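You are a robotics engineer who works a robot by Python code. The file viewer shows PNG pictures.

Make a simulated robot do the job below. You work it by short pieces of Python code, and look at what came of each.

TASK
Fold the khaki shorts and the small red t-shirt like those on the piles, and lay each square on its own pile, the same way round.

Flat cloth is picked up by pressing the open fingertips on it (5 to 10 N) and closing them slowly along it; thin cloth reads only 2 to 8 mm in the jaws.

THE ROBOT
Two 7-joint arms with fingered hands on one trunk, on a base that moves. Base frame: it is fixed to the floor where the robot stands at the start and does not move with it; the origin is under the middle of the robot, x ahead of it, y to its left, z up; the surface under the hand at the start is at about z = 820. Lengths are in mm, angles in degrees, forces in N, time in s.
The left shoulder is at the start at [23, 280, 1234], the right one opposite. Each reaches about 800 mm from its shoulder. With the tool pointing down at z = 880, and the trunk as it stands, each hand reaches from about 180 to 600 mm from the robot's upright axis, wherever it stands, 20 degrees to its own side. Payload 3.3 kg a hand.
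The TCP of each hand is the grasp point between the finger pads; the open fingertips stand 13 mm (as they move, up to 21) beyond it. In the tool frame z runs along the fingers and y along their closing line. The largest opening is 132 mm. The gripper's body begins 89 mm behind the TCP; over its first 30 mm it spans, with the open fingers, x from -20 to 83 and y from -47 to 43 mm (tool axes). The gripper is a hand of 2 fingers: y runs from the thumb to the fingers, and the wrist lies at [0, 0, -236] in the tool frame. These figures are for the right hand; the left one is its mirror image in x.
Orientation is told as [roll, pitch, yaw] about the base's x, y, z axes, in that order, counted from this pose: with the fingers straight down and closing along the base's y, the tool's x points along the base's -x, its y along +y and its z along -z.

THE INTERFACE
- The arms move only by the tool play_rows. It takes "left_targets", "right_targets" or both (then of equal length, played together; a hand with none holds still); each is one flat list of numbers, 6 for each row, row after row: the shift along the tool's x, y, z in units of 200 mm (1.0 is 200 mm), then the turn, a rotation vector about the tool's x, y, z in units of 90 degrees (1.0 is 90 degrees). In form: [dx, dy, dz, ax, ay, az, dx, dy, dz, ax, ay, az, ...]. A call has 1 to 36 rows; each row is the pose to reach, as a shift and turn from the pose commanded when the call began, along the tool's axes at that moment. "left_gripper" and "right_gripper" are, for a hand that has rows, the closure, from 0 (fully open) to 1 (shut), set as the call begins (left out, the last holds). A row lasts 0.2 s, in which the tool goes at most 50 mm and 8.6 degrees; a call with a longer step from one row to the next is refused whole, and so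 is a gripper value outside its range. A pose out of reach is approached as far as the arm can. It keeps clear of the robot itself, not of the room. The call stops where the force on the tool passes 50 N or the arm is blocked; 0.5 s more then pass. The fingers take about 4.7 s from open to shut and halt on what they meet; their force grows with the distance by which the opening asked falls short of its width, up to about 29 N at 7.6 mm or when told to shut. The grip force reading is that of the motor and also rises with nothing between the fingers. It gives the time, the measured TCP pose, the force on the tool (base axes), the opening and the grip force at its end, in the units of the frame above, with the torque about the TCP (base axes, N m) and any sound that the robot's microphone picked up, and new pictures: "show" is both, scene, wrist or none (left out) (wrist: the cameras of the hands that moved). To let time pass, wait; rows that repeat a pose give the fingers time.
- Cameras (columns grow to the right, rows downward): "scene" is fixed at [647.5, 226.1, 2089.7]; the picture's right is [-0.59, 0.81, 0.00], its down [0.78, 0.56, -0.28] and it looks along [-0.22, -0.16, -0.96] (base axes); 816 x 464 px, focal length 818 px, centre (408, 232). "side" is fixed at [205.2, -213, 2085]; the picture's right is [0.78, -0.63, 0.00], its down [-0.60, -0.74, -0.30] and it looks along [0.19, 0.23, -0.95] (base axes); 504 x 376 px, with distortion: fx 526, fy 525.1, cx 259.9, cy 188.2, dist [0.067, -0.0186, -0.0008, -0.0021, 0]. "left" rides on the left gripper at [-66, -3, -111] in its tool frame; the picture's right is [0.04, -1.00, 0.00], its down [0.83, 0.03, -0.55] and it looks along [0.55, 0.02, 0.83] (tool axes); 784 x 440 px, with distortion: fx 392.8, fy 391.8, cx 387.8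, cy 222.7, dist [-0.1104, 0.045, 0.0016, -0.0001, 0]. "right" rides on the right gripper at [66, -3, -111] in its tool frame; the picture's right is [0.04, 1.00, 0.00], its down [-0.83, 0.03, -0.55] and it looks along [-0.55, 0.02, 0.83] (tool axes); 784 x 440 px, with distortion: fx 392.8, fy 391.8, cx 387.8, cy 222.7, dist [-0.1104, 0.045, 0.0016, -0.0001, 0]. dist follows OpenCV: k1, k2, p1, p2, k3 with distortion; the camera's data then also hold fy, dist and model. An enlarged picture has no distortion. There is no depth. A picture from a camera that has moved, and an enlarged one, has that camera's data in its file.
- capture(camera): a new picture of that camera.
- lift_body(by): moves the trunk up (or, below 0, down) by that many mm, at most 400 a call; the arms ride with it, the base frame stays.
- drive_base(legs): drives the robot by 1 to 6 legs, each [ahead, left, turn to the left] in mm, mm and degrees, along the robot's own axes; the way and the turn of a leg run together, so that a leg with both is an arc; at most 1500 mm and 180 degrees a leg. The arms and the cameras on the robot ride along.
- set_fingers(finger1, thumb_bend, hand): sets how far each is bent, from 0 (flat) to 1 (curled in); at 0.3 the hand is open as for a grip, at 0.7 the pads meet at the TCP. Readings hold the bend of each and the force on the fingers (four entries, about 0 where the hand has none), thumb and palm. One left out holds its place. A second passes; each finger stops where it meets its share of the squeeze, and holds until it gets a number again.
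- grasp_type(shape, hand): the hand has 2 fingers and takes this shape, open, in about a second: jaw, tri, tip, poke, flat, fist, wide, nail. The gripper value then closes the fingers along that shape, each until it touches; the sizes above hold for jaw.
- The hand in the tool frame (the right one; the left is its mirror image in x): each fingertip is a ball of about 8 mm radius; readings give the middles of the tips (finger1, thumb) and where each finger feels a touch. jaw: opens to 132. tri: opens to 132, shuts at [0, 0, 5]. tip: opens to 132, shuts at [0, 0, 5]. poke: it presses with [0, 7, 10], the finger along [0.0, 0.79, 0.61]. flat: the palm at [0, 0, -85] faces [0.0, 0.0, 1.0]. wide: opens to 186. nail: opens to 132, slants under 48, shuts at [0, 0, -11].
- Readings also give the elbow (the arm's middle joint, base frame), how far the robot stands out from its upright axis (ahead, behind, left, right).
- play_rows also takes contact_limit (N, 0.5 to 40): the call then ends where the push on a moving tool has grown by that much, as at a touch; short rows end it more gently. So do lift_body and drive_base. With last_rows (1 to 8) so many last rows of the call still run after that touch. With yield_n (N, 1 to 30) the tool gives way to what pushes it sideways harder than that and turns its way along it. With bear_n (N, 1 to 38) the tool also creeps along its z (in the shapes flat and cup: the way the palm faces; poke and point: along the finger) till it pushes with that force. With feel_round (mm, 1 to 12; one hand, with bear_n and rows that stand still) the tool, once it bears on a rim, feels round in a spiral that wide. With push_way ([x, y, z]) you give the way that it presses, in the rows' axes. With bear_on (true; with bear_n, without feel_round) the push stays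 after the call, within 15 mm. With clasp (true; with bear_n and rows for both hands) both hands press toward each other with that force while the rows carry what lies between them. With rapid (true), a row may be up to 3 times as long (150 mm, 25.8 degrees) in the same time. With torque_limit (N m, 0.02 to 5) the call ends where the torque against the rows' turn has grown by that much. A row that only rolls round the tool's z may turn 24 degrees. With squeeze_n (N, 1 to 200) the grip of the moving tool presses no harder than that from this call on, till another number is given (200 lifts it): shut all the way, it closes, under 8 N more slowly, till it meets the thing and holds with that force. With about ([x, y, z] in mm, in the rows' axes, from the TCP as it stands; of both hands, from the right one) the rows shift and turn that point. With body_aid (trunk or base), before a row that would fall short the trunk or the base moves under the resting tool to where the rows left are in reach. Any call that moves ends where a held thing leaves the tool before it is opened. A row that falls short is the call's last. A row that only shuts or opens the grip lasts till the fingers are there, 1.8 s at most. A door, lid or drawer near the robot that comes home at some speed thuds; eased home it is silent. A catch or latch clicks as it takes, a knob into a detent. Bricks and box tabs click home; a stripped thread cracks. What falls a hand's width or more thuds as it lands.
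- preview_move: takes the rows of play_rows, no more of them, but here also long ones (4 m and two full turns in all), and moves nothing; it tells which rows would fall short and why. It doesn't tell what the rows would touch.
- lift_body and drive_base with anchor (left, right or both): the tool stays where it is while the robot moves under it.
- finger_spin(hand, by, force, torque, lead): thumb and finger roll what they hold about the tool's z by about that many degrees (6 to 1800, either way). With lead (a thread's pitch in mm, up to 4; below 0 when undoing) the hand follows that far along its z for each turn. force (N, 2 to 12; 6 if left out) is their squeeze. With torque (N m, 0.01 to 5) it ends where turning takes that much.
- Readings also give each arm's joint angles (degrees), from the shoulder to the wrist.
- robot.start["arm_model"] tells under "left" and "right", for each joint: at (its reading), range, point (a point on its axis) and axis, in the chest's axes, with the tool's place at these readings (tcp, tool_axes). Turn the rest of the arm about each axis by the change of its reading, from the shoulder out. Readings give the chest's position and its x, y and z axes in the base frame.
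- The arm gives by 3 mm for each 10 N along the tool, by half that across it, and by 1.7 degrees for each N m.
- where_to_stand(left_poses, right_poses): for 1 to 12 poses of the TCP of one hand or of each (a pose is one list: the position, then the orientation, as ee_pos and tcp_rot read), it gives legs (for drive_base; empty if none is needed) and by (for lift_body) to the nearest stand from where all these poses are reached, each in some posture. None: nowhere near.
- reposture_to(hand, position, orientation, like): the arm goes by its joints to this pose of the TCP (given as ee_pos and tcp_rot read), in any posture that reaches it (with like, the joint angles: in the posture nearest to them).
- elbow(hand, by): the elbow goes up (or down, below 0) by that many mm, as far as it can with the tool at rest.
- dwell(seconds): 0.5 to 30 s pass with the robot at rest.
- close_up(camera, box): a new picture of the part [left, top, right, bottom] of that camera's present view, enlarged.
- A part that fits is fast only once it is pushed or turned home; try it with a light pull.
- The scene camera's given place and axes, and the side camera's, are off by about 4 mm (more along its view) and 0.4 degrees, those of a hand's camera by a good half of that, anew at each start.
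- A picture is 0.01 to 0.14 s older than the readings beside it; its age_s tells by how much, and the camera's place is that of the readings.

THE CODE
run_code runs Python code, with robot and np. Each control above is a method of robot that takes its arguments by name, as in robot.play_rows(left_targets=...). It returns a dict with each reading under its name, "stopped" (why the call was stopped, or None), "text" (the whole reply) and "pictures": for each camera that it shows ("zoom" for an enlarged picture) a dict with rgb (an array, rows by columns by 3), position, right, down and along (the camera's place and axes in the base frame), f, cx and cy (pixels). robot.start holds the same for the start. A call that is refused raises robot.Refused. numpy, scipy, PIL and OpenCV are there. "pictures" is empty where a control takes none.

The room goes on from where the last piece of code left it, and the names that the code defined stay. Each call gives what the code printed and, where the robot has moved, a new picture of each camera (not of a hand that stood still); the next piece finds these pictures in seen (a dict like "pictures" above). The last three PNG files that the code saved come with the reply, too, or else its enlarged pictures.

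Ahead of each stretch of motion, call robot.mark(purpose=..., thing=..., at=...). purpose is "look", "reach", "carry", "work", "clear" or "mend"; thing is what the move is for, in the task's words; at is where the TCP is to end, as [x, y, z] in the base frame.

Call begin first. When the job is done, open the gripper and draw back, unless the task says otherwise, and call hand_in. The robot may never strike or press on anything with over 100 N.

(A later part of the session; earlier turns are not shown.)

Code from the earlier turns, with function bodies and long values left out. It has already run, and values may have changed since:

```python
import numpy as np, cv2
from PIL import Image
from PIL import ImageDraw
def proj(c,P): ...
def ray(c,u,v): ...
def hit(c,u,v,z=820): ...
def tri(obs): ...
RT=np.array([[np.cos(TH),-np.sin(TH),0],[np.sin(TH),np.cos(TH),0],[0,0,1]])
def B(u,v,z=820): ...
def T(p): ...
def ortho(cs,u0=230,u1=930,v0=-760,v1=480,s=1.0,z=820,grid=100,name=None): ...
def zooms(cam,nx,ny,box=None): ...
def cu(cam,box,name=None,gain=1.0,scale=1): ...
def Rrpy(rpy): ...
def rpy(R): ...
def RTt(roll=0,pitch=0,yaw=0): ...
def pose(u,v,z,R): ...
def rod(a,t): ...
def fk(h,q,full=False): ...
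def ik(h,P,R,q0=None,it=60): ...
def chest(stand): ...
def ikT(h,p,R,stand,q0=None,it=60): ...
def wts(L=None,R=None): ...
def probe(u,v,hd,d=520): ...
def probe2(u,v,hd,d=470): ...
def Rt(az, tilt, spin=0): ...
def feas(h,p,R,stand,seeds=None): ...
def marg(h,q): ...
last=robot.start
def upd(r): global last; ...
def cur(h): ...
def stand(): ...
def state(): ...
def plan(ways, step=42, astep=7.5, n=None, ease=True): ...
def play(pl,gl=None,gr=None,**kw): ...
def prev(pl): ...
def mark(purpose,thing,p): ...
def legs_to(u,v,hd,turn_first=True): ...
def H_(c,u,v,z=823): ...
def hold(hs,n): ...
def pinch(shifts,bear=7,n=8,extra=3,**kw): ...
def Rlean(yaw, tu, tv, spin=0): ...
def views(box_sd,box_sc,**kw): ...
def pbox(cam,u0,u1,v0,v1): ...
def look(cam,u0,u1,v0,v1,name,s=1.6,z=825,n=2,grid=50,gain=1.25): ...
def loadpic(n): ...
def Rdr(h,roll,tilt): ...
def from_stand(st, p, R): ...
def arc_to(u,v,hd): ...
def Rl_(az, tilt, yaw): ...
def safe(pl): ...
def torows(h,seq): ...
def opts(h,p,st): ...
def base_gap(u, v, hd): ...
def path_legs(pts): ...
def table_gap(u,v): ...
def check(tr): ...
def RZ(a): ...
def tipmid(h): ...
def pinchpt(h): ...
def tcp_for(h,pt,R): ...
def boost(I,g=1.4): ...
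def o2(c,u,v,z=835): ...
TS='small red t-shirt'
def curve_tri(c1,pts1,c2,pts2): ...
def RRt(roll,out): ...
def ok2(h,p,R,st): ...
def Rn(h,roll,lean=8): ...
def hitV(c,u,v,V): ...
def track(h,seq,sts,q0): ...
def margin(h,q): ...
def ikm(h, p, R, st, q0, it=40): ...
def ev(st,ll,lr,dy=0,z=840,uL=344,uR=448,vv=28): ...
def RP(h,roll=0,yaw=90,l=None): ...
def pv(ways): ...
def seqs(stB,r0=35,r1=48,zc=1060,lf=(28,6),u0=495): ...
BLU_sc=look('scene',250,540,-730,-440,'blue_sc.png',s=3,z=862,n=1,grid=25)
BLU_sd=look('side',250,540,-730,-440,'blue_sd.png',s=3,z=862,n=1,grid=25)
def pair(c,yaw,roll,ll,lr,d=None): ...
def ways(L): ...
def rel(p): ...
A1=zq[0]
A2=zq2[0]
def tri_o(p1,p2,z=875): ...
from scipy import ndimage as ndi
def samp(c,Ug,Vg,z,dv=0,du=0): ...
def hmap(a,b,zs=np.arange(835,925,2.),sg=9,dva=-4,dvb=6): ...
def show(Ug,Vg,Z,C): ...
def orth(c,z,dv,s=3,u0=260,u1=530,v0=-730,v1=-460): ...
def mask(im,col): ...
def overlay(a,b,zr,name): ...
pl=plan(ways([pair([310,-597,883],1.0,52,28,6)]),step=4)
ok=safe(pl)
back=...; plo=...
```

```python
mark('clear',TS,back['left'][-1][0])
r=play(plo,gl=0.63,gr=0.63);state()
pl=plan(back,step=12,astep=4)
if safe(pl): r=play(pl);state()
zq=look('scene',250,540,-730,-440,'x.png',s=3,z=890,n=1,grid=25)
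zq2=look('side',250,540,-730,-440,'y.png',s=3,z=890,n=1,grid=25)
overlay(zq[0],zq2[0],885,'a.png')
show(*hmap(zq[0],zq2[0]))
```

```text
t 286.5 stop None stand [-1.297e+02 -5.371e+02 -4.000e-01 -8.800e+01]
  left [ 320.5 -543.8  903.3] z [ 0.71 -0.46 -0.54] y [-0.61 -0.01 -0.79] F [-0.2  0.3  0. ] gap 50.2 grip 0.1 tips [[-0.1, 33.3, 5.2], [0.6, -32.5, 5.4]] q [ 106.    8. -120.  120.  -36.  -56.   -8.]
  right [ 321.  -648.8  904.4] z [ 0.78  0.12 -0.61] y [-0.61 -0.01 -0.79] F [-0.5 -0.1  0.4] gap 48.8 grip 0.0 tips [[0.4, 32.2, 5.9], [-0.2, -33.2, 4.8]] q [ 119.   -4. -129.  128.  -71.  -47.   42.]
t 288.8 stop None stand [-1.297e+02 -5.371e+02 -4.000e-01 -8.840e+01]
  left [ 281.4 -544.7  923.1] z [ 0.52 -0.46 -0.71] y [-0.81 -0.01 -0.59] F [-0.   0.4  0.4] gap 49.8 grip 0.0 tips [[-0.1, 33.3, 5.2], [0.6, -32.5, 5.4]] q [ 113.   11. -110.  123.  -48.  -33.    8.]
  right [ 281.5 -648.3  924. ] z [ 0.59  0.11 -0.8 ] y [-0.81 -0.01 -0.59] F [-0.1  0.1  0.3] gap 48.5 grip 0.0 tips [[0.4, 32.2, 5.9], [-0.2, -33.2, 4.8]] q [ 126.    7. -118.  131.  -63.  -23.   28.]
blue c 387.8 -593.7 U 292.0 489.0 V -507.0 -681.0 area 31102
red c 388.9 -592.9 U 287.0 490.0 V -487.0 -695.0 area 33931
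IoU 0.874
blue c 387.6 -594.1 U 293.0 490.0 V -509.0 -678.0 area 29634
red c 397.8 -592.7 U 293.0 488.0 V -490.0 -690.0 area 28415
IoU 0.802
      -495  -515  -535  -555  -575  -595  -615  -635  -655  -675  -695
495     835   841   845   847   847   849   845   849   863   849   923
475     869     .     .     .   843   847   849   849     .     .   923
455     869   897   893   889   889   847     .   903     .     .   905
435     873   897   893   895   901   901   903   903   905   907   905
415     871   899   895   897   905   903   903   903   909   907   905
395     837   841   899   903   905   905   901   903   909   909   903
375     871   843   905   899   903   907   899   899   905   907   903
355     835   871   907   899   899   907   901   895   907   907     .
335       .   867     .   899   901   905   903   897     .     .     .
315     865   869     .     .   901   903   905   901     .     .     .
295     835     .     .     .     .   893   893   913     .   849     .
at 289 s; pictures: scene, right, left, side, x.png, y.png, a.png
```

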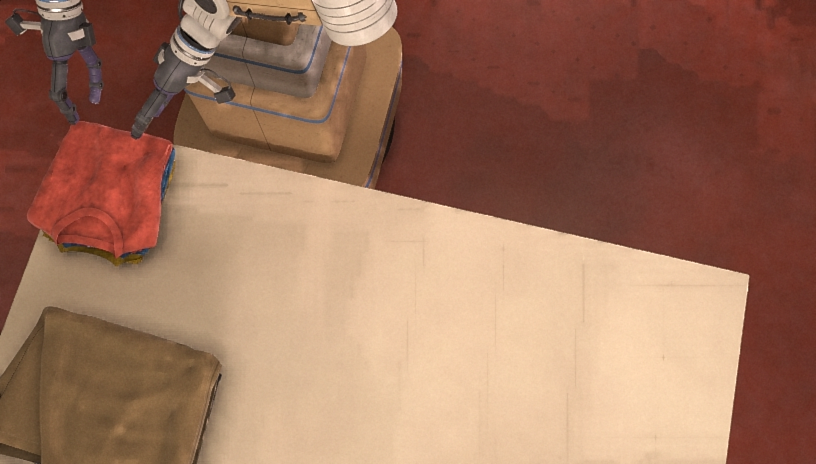

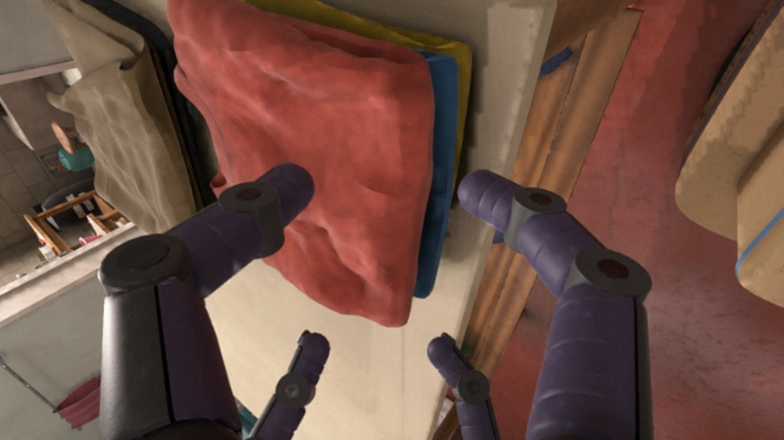

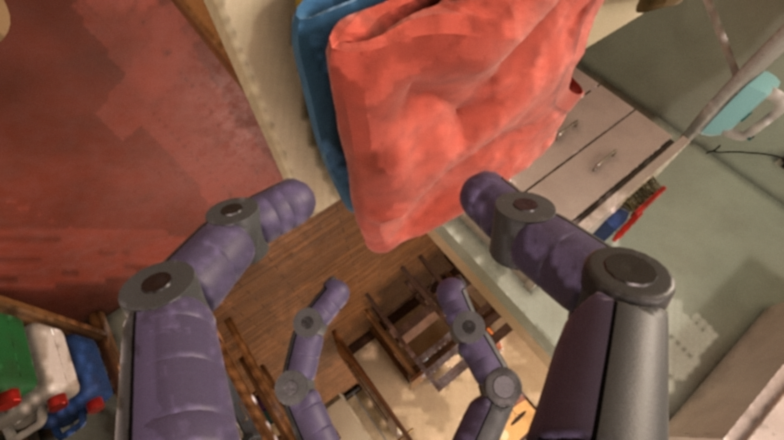

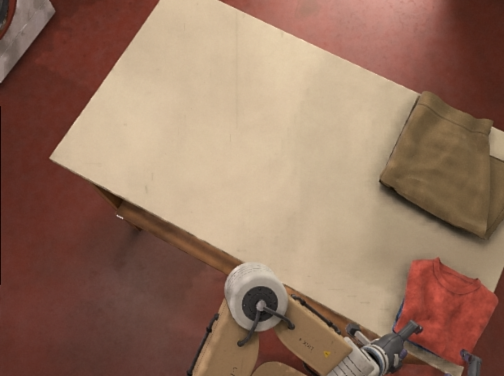

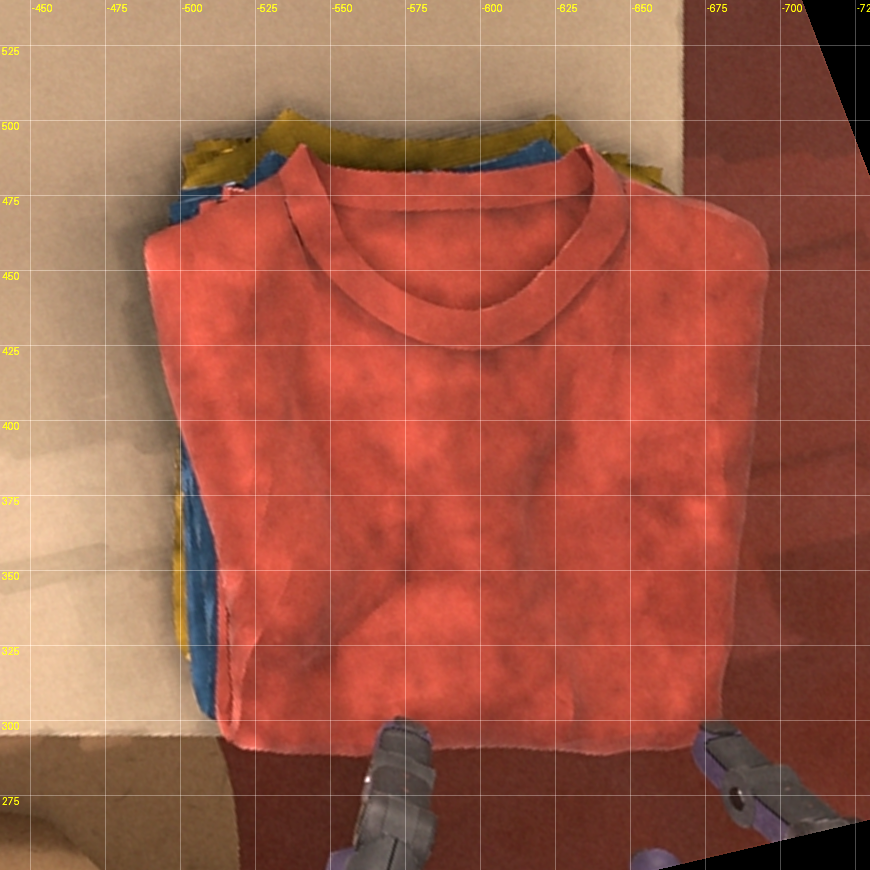

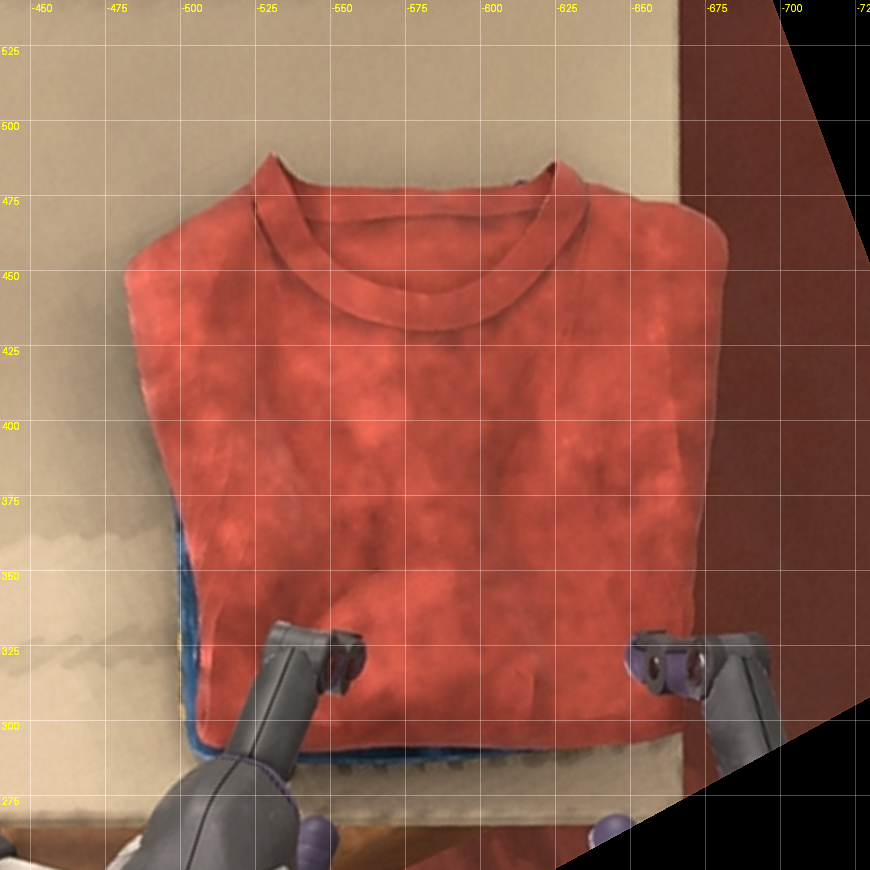

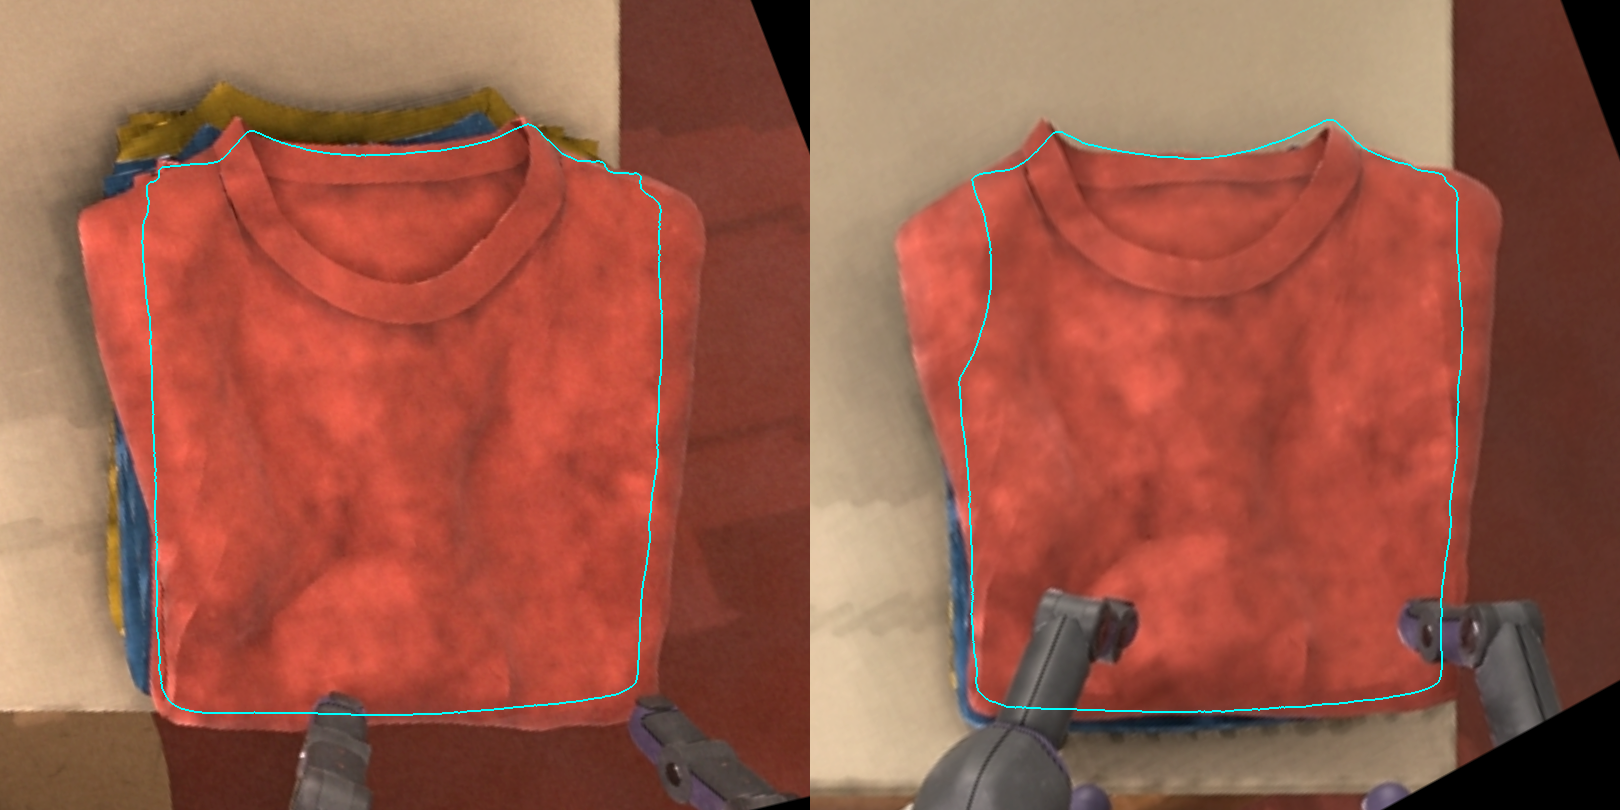

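```python
for st in [stand(),(-90,-537,-0.4,-88),(-60,-537,-0.4,-88),(-60,-570,-0.4,-88)]:
    o=[]
    for h,vs in (('left',(-455,-525)),('right',(-735,-665))):
        for v in vs:
            q,e,pts=ikm(h,[424,v,892],Rn(h,0,26),st,last[h+'_joint angles'],40);o.append((round(e),round(margin(h,q)),int(q[3])))
    print(np.round(st),base_gap(*st[:3]),o)
for ro in (0,8,15):
    print(ro,safe(plan({'left':[([330,-480,945],Rn('left',20,26)),([424,-455,900],Rn('left',ro,26)),([424,-525,892],None)],'right':[([330,-710,945],Rn('right',20,18)),([424,-735,900],Rn('right',ro,26)),([424,-665,892],None)]})))
```

```text
[-130. -537.   -0.  -88.] 140 [(0, 11, 33), (0, 1, 25), (0, 12, 30), (0, 14, 33)]
[ -90. -537.   -0.  -88.] 100 [(0, 23, 58), (0, 11, 49), (0, 25, 59), (0, 25, 60)]
[ -60. -537.   -0.  -88.] 70 [(0, 29, 72), (0, 17, 63), (0, 25, 74), (0, 26, 74)]
[ -60. -570.   -0.  -88.] 70 [(0, 29, 75), (0, 23, 68), (0, 25, 75), (0, 27, 72)]
0 True
8 True
15 True
at 289 s; pictures: scene, side
```

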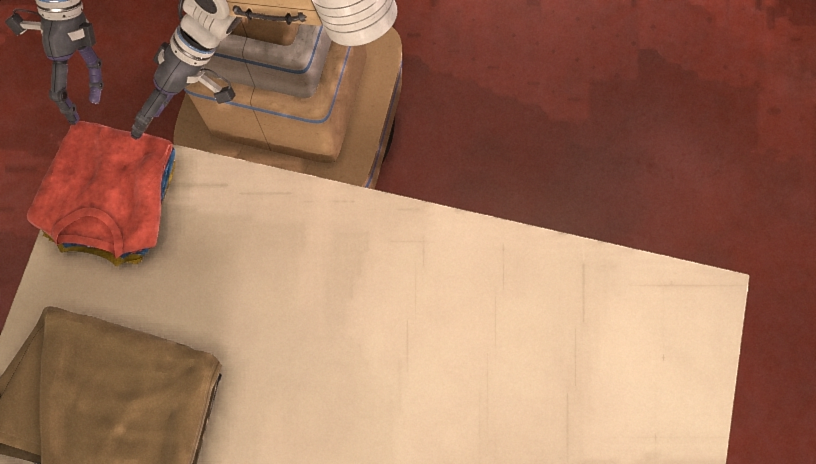

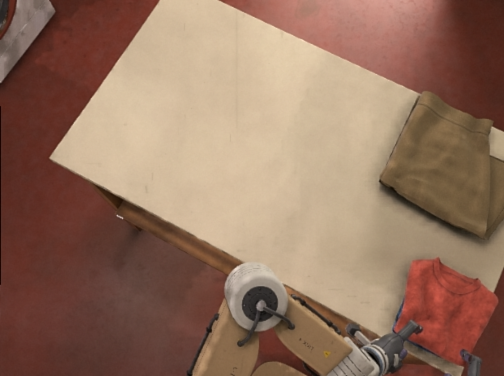

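```python
mark('mend',TS,[424,-455,897])
pl=plan({'left':[([295,-500,945],Rn('left',26,28)),([385,-455,925],Rn('left',10,28)),([424,-452,897],Rn('left',3,28))],
         'right':[([295,-695,945],Rn('right',26,14)),([385,-735,925],Rn('right',10,24)),([424,-738,900],Rn('right',3,28))]},step=30,astep=6)
if safe(pl): r=play(pl,gl=0.74,gr=0.74);state()
k1=cu('left',[150,40,650,320],'a.png',1.1)
k2=cu('right',[150,40,650,320],'b.png',1.3)
```

```text
t 291.7 stop None stand [-1.297e+02 -5.371e+02 -4.000e-01 -8.910e+01]
  left [ 424.1 -451.4  896.9] z [ 0.05 -0.47 -0.88] y [-1.   -0.   -0.06] F [-0.1  0.4  0.3] gap 34.6 grip 0.0 tips [[0.1, 24.2, 5.3], [-0.3, -26.1, 5.5]] q [ 105.    7. -122.   50.  -45.   44.  -30.]
  right [ 425.1 -738.2  899.4] z [ 0.04  0.47 -0.88] y [-1.   -0.   -0.05] F [-0.2  0.4  0.4] gap 34.0 grip 0.1 tips [[-0.1, 26.2, 4.5], [-0.1, -26.5, 4.7]] q [ 108.   19. -128.   52.  -45.   51.  -40.]
at 292 s; pictures: scene, right, left, side, a.png, b.png
```

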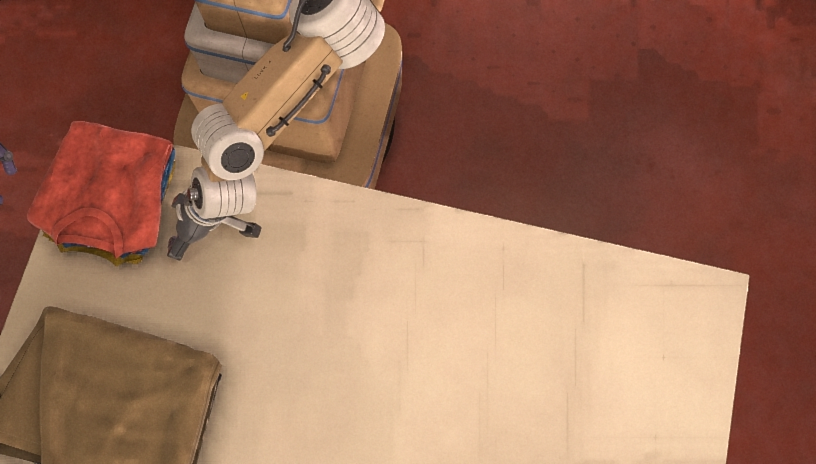

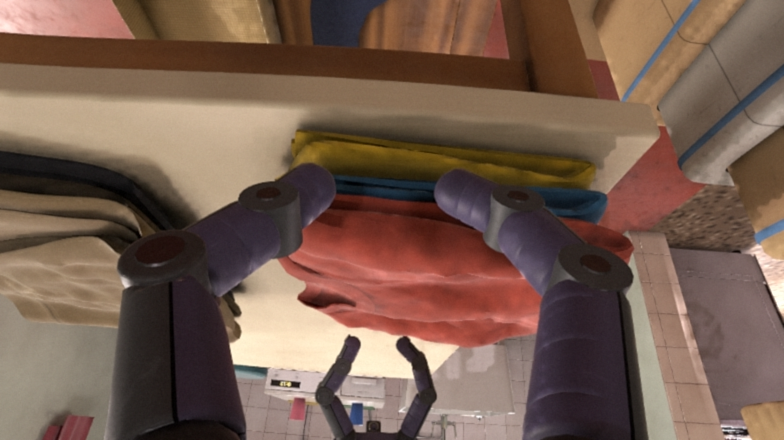

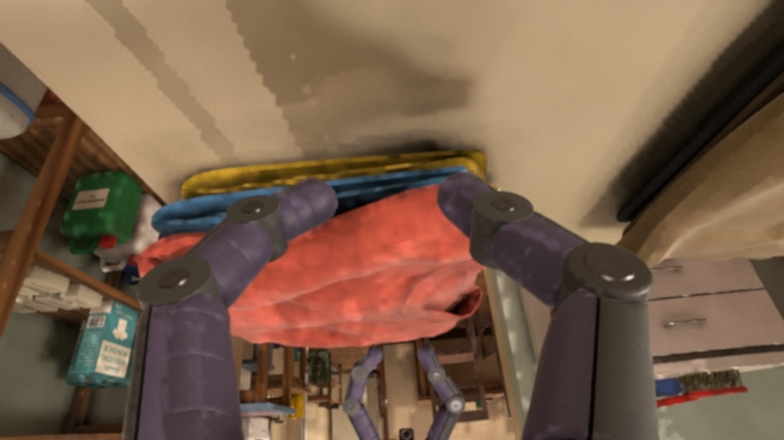

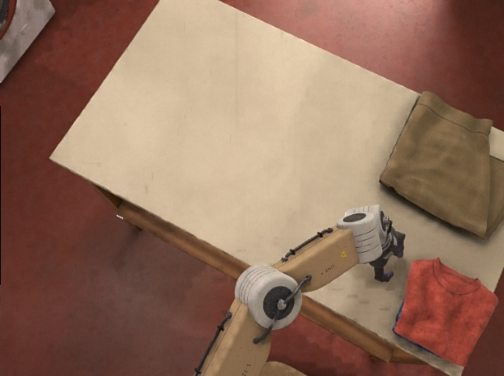

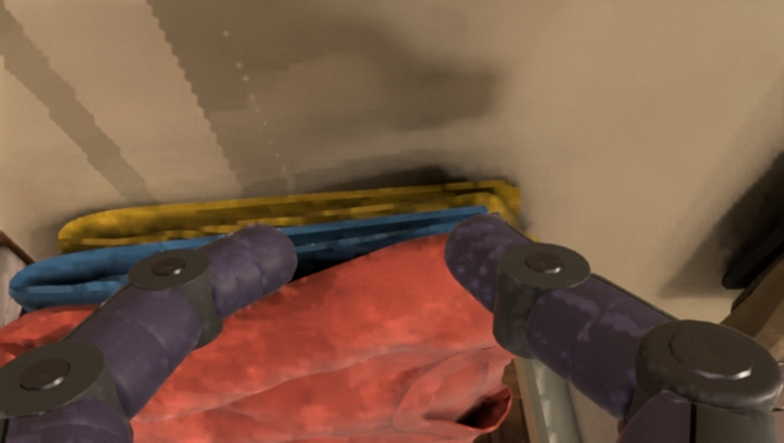

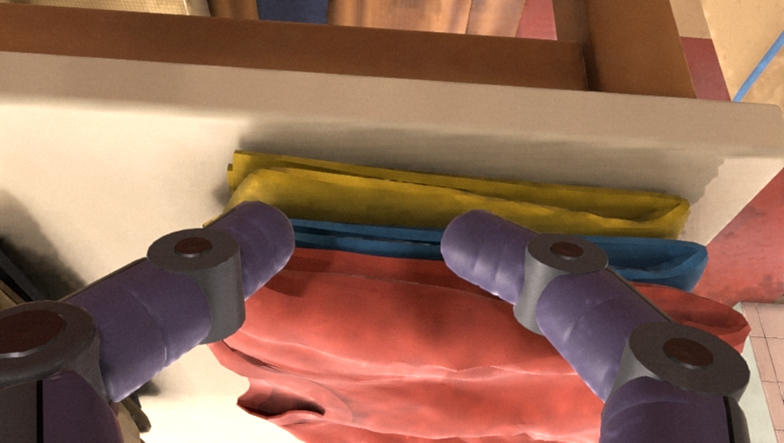

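```python
def elev(c,V,name,s=4,u0=270,u1=510,z0=815,z1=935,gain=1.2):
    Ug,Zg=np.meshgrid(np.arange(u0,u1,1/s),np.arange(z1,z0,-1/s))
    P=np.stack([Ug,np.full_like(Ug,V),Zg],-1).reshape(-1,3)@RT.T
    q=proj(c,P).reshape(*Ug.shape,2).astype(np.float32)
    im=np.clip(cv2.remap(np.ascontiguousarray(c['rgb']),q[...,0],q[...,1],cv2.INTER_LINEAR)*gain,0,255).astype(np.uint8)
    I=Image.fromarray(im);d=ImageDraw.Draw(I)
    for z in range(820,z1,10): d.line([(0,(z1-z)*s),(I.width,(z1-z)*s)],fill=(255,255,255) if z%20==0 else (150,150,150));d.text((2,(z1-z)*s-11),str(z),fill=(255,255,0))
    for u in range(275,u1,25): d.line([((u-u0)*s,0),((u-u0)*s,8)],fill=(255,255,0));d.text(((u-u0)*s+2,8),str(u),fill=(255,255,0))
    if name: I.save(name)
    return I
Image.fromarray(np.vstack([np.array(elev(k2,-682,None)),np.array(elev(k2,-695,None))])).save('a.png')
Image.fromarray(np.vstack([np.array(elev(k1,-510,None)),np.array(elev(k1,-493,None))])).save('b.png')
```

```text
at 292 s; pictures: a.png, b.png
```

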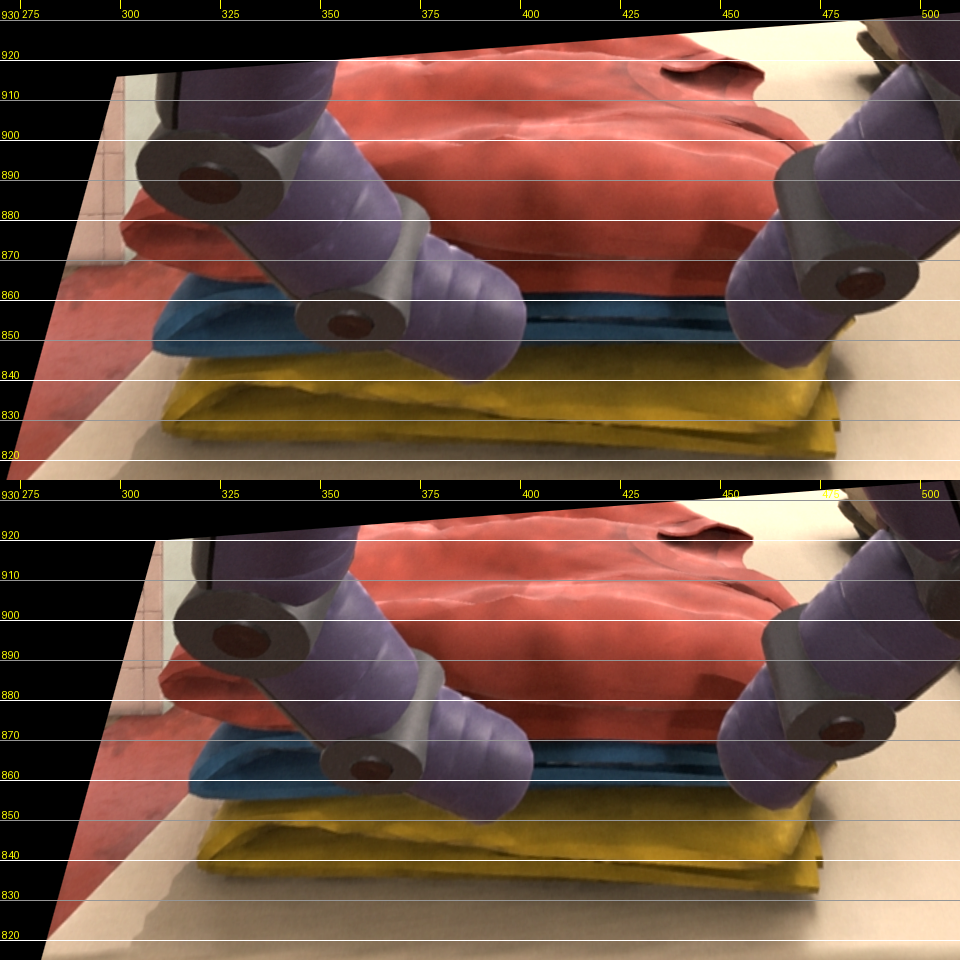

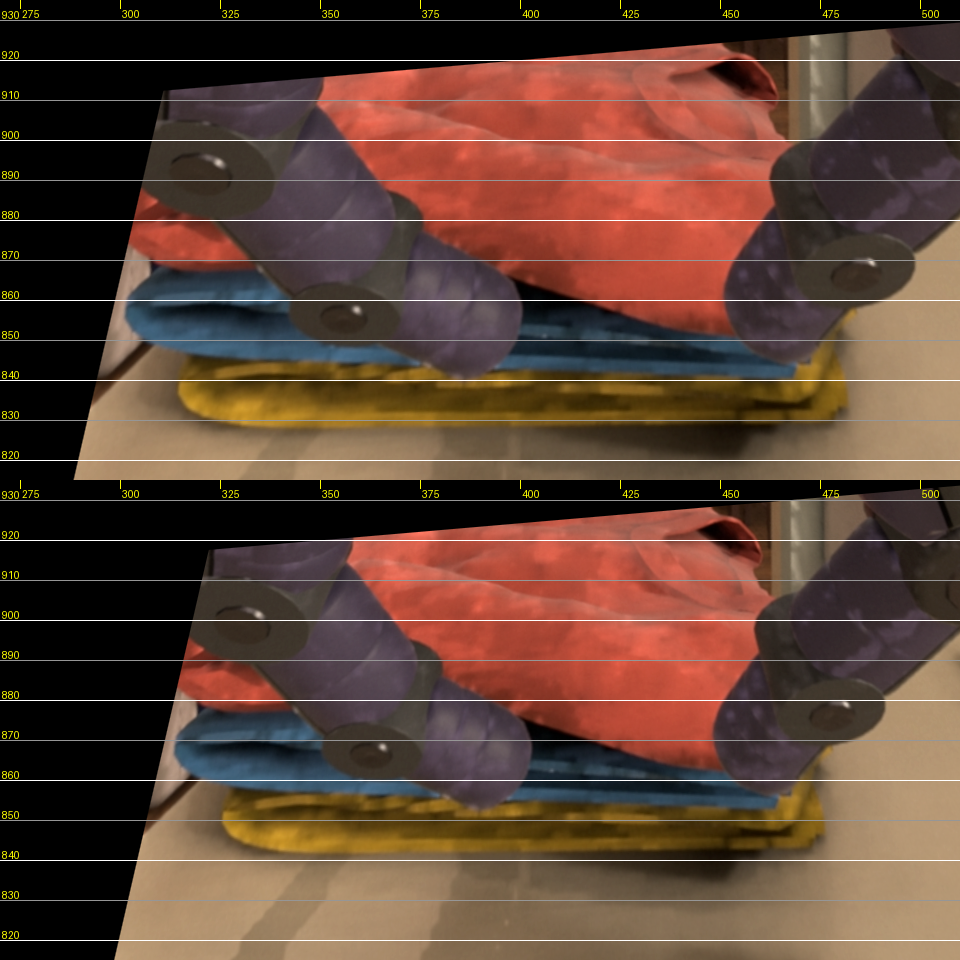

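```python
RLs,RRs=Rn('left',3,28),Rn('right',3,28)
mark('mend',TS,[424,-512,887])
pl=plan({'left':[([424,-476,882],RLs),([424,-495,882],None),([424,-513,886],None)],'right':[([424,-710,893],RRs),([424,-692,891],None),([424,-675,890],None)]},step=7)
print(len(pl['left']))
if safe(pl): r=play(pl);state()
zq=look('scene',250,540,-730,-440,'x.png',s=3,z=890,n=1,grid=25)
zq2=look('side',250,540,-730,-440,'y.png',s=3,z=890,n=1,grid=25)
show(*hmap(zq[0],zq2[0],np.arange(835,945,2.)))
```

```text
11
t 295.0 stop None stand [-1.297e+02 -5.371e+02 -4.000e-01 -8.910e+01]
  left [ 424.1 -512.2  886.5] z [ 0.04 -0.47 -0.88] y [-1.    0.   -0.05] F [0.  0.5 0.6] gap 34.6 grip 0.0 tips [[0.1, 24.2, 5.3], [-0.3, -26.1, 5.5]] q [ 102.   -3. -123.   40.  -43.   46.  -26.]
  right [ 424.5 -674.9  890.3] z [ 0.05  0.47 -0.88] y [-1.   -0.   -0.05] F [-0.1 -0.1  0.6] gap 34.0 grip 0.0 tips [[-0.1, 26.2, 4.5], [-0.1, -26.5, 4.7]] q [ 105.   14. -123.   52.  -45.   45.  -35.]
      -495  -515  -535  -555  -575  -595  -615  -635  -655  -675  -695
495       .     .     .     .     .     .   843   845   855   847   845
475       .     .     .     .     .     .   843   849     .     .   939
455       .     .   907   891   891   891   897   899     .     .   943
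435       .     .   903   891   899   899   897   909   907     .   943
415       .     .   907   897   901   903   897   913     .     .     .
395       .     .     .   897   905   905   895   909   915   919     .
375       .     .     .   895   913   911   895   907   909     .     .
355       .     .     .   897   893   909   897   899   911   863     .
335       .     .     .     .   901   905   901   899   903   905     .
315       .     .     .   895   899   903   903   901   901   903     .
295       .     .     .   893   893   893   895   911     .   939     .
at 295 s; pictures: scene, right, left, side, x.png, y.png
```

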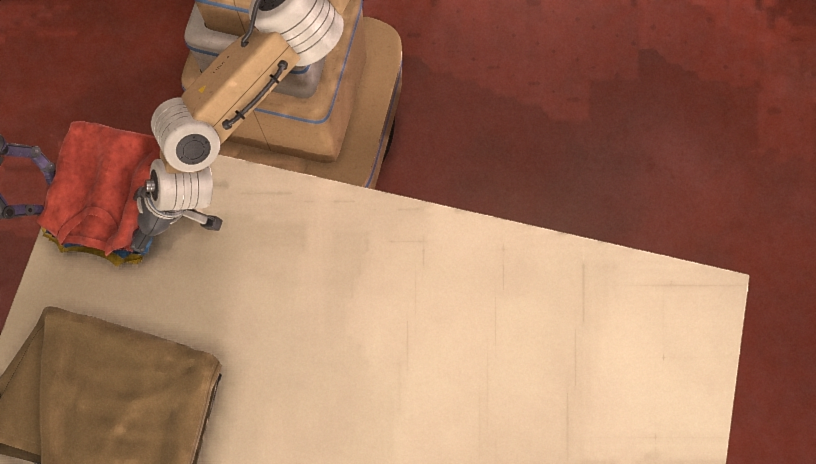

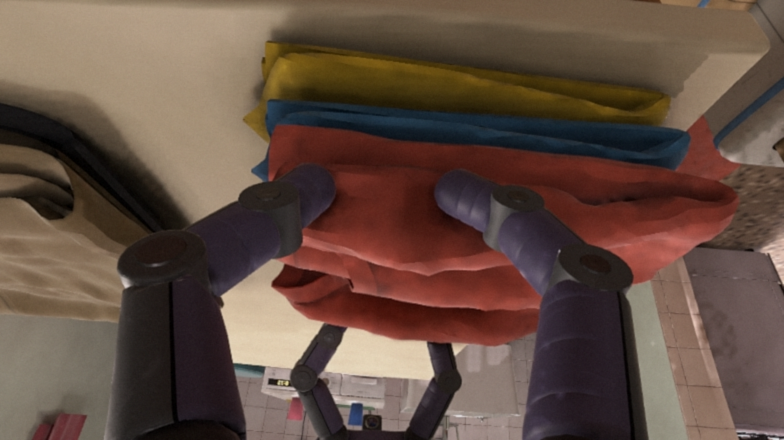

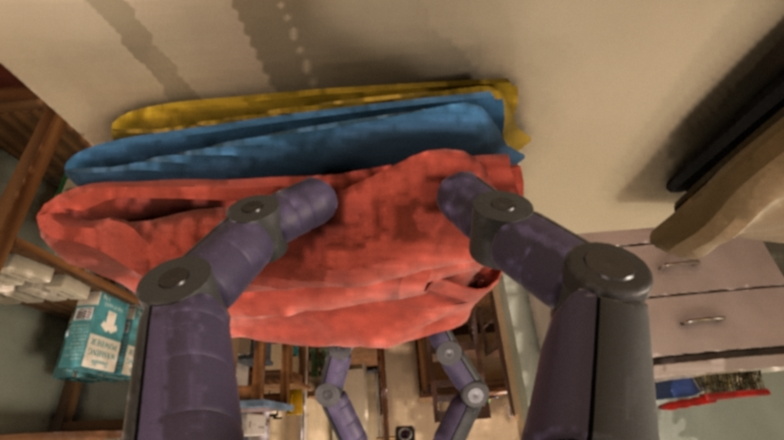

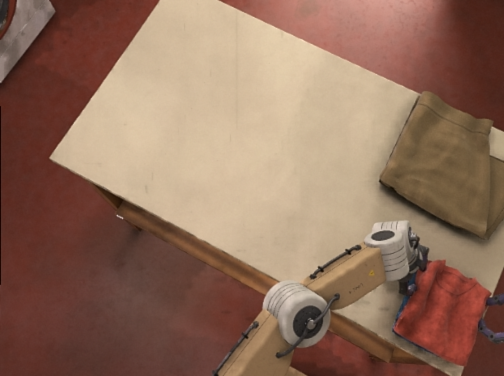

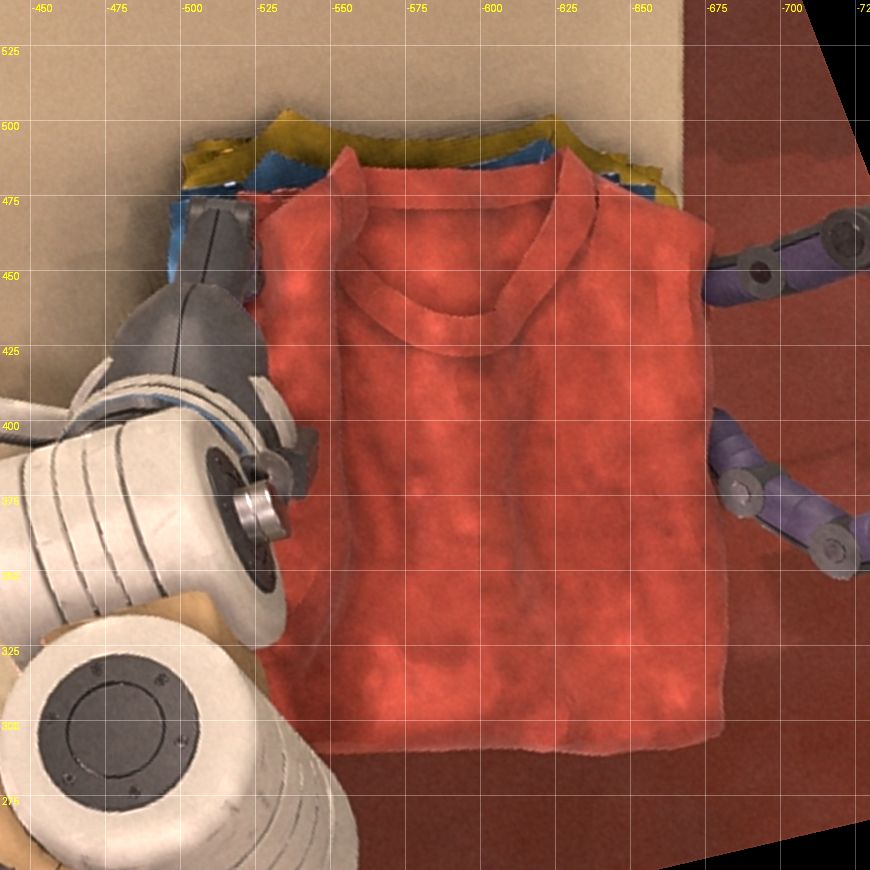

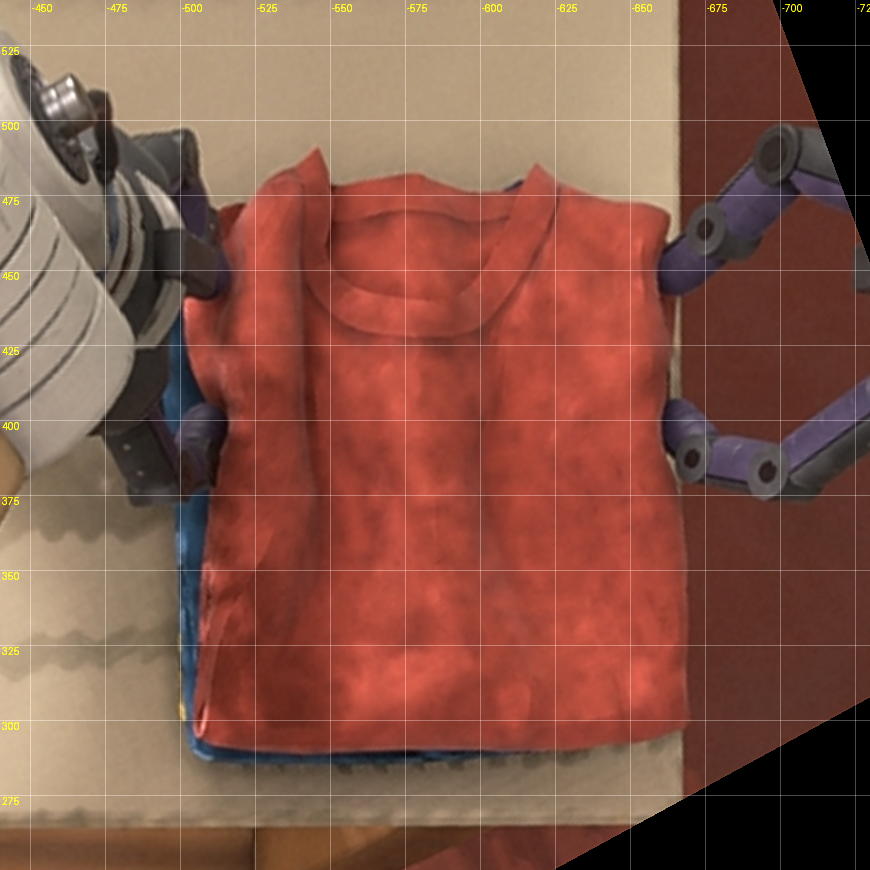

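```python
mark('mend',TS,[424,-462,888])
pl=plan({'left':[([424,-490,886],RLs),([424,-462,888],None)],'right':[([424,-698,888],RRs),([424,-726,890],None)]},step=8)
if safe(pl): r=play(pl);state()
zq=look('scene',250,540,-730,-440,'x.png',s=3,z=890,n=1,grid=25)
zq2=look('side',250,540,-730,-440,'y.png',s=3,z=890,n=1,grid=25)
overlay(zq[0],zq2[0],885,'a.png')
show(*hmap(zq[0],zq2[0],np.arange(835,945,2.)))
```

```text
t 297.4 stop None stand [-1.297e+02 -5.371e+02 -4.000e-01 -8.910e+01]
  left [ 422.9 -462.1  888.1] z [ 0.05 -0.46 -0.88] y [-1.    0.   -0.05] F [-0.   0.2  0.3] gap 34.6 grip 0.1 tips [[0.1, 24.2, 5.3], [-0.3, -26.1, 5.5]] q [ 104.    6. -122.   49.  -44.   43.  -29.]
  right [ 423.3 -725.2  890.3] z [ 0.05  0.47 -0.88] y [-1.    0.   -0.05] F [-0.1  0.3  0.3] gap 34.0 grip 0.1 tips [[-0.1, 26.2, 4.5], [-0.1, -26.5, 4.7]] q [ 106.   19. -125.   54.  -45.   47.  -39.]
blue c 387.8 -593.7 U 292.0 489.0 V -507.0 -681.0 area 31102
red c 384.6 -593.9 U 287.0 488.0 V -490.0 -689.0 area 32662
IoU 0.888
blue c 387.6 -594.1 U 293.0 490.0 V -509.0 -678.0 area 29634
red c 388.0 -592.0 U 292.0 489.0 V -493.0 -681.0 area 28697
IoU 0.86
      -495  -515  -535  -555  -575  -595  -615  -635  -655  -675  -695
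495       .   839   847     .     .   851   841   845   859   849   923
475       .     .     .     .     .   847   847   849     .     .   933
455       .   899   895   887   889   889     .   899   939   909   943
435     889   899   893   891   897   899   897   899   909   909   903
415     875   901   897   895   903   901   897   905   911   909   903
395     889   887   895   895   907   903   897   903   911   911   943
375       .   887     .   893   907   907   897   901   909   909   941
355       .   877   909   895   905   907   901   897   907   907     .
335       .   865   899   897   903   905   901   897   901   903     .
315       .     .   897   897   899   903   903   901   901   903     .
295       .     .   893   893   893   891   893   911     .   939     .
at 297 s; pictures: scene, right, left, side, x.png, y.png, a.png
```

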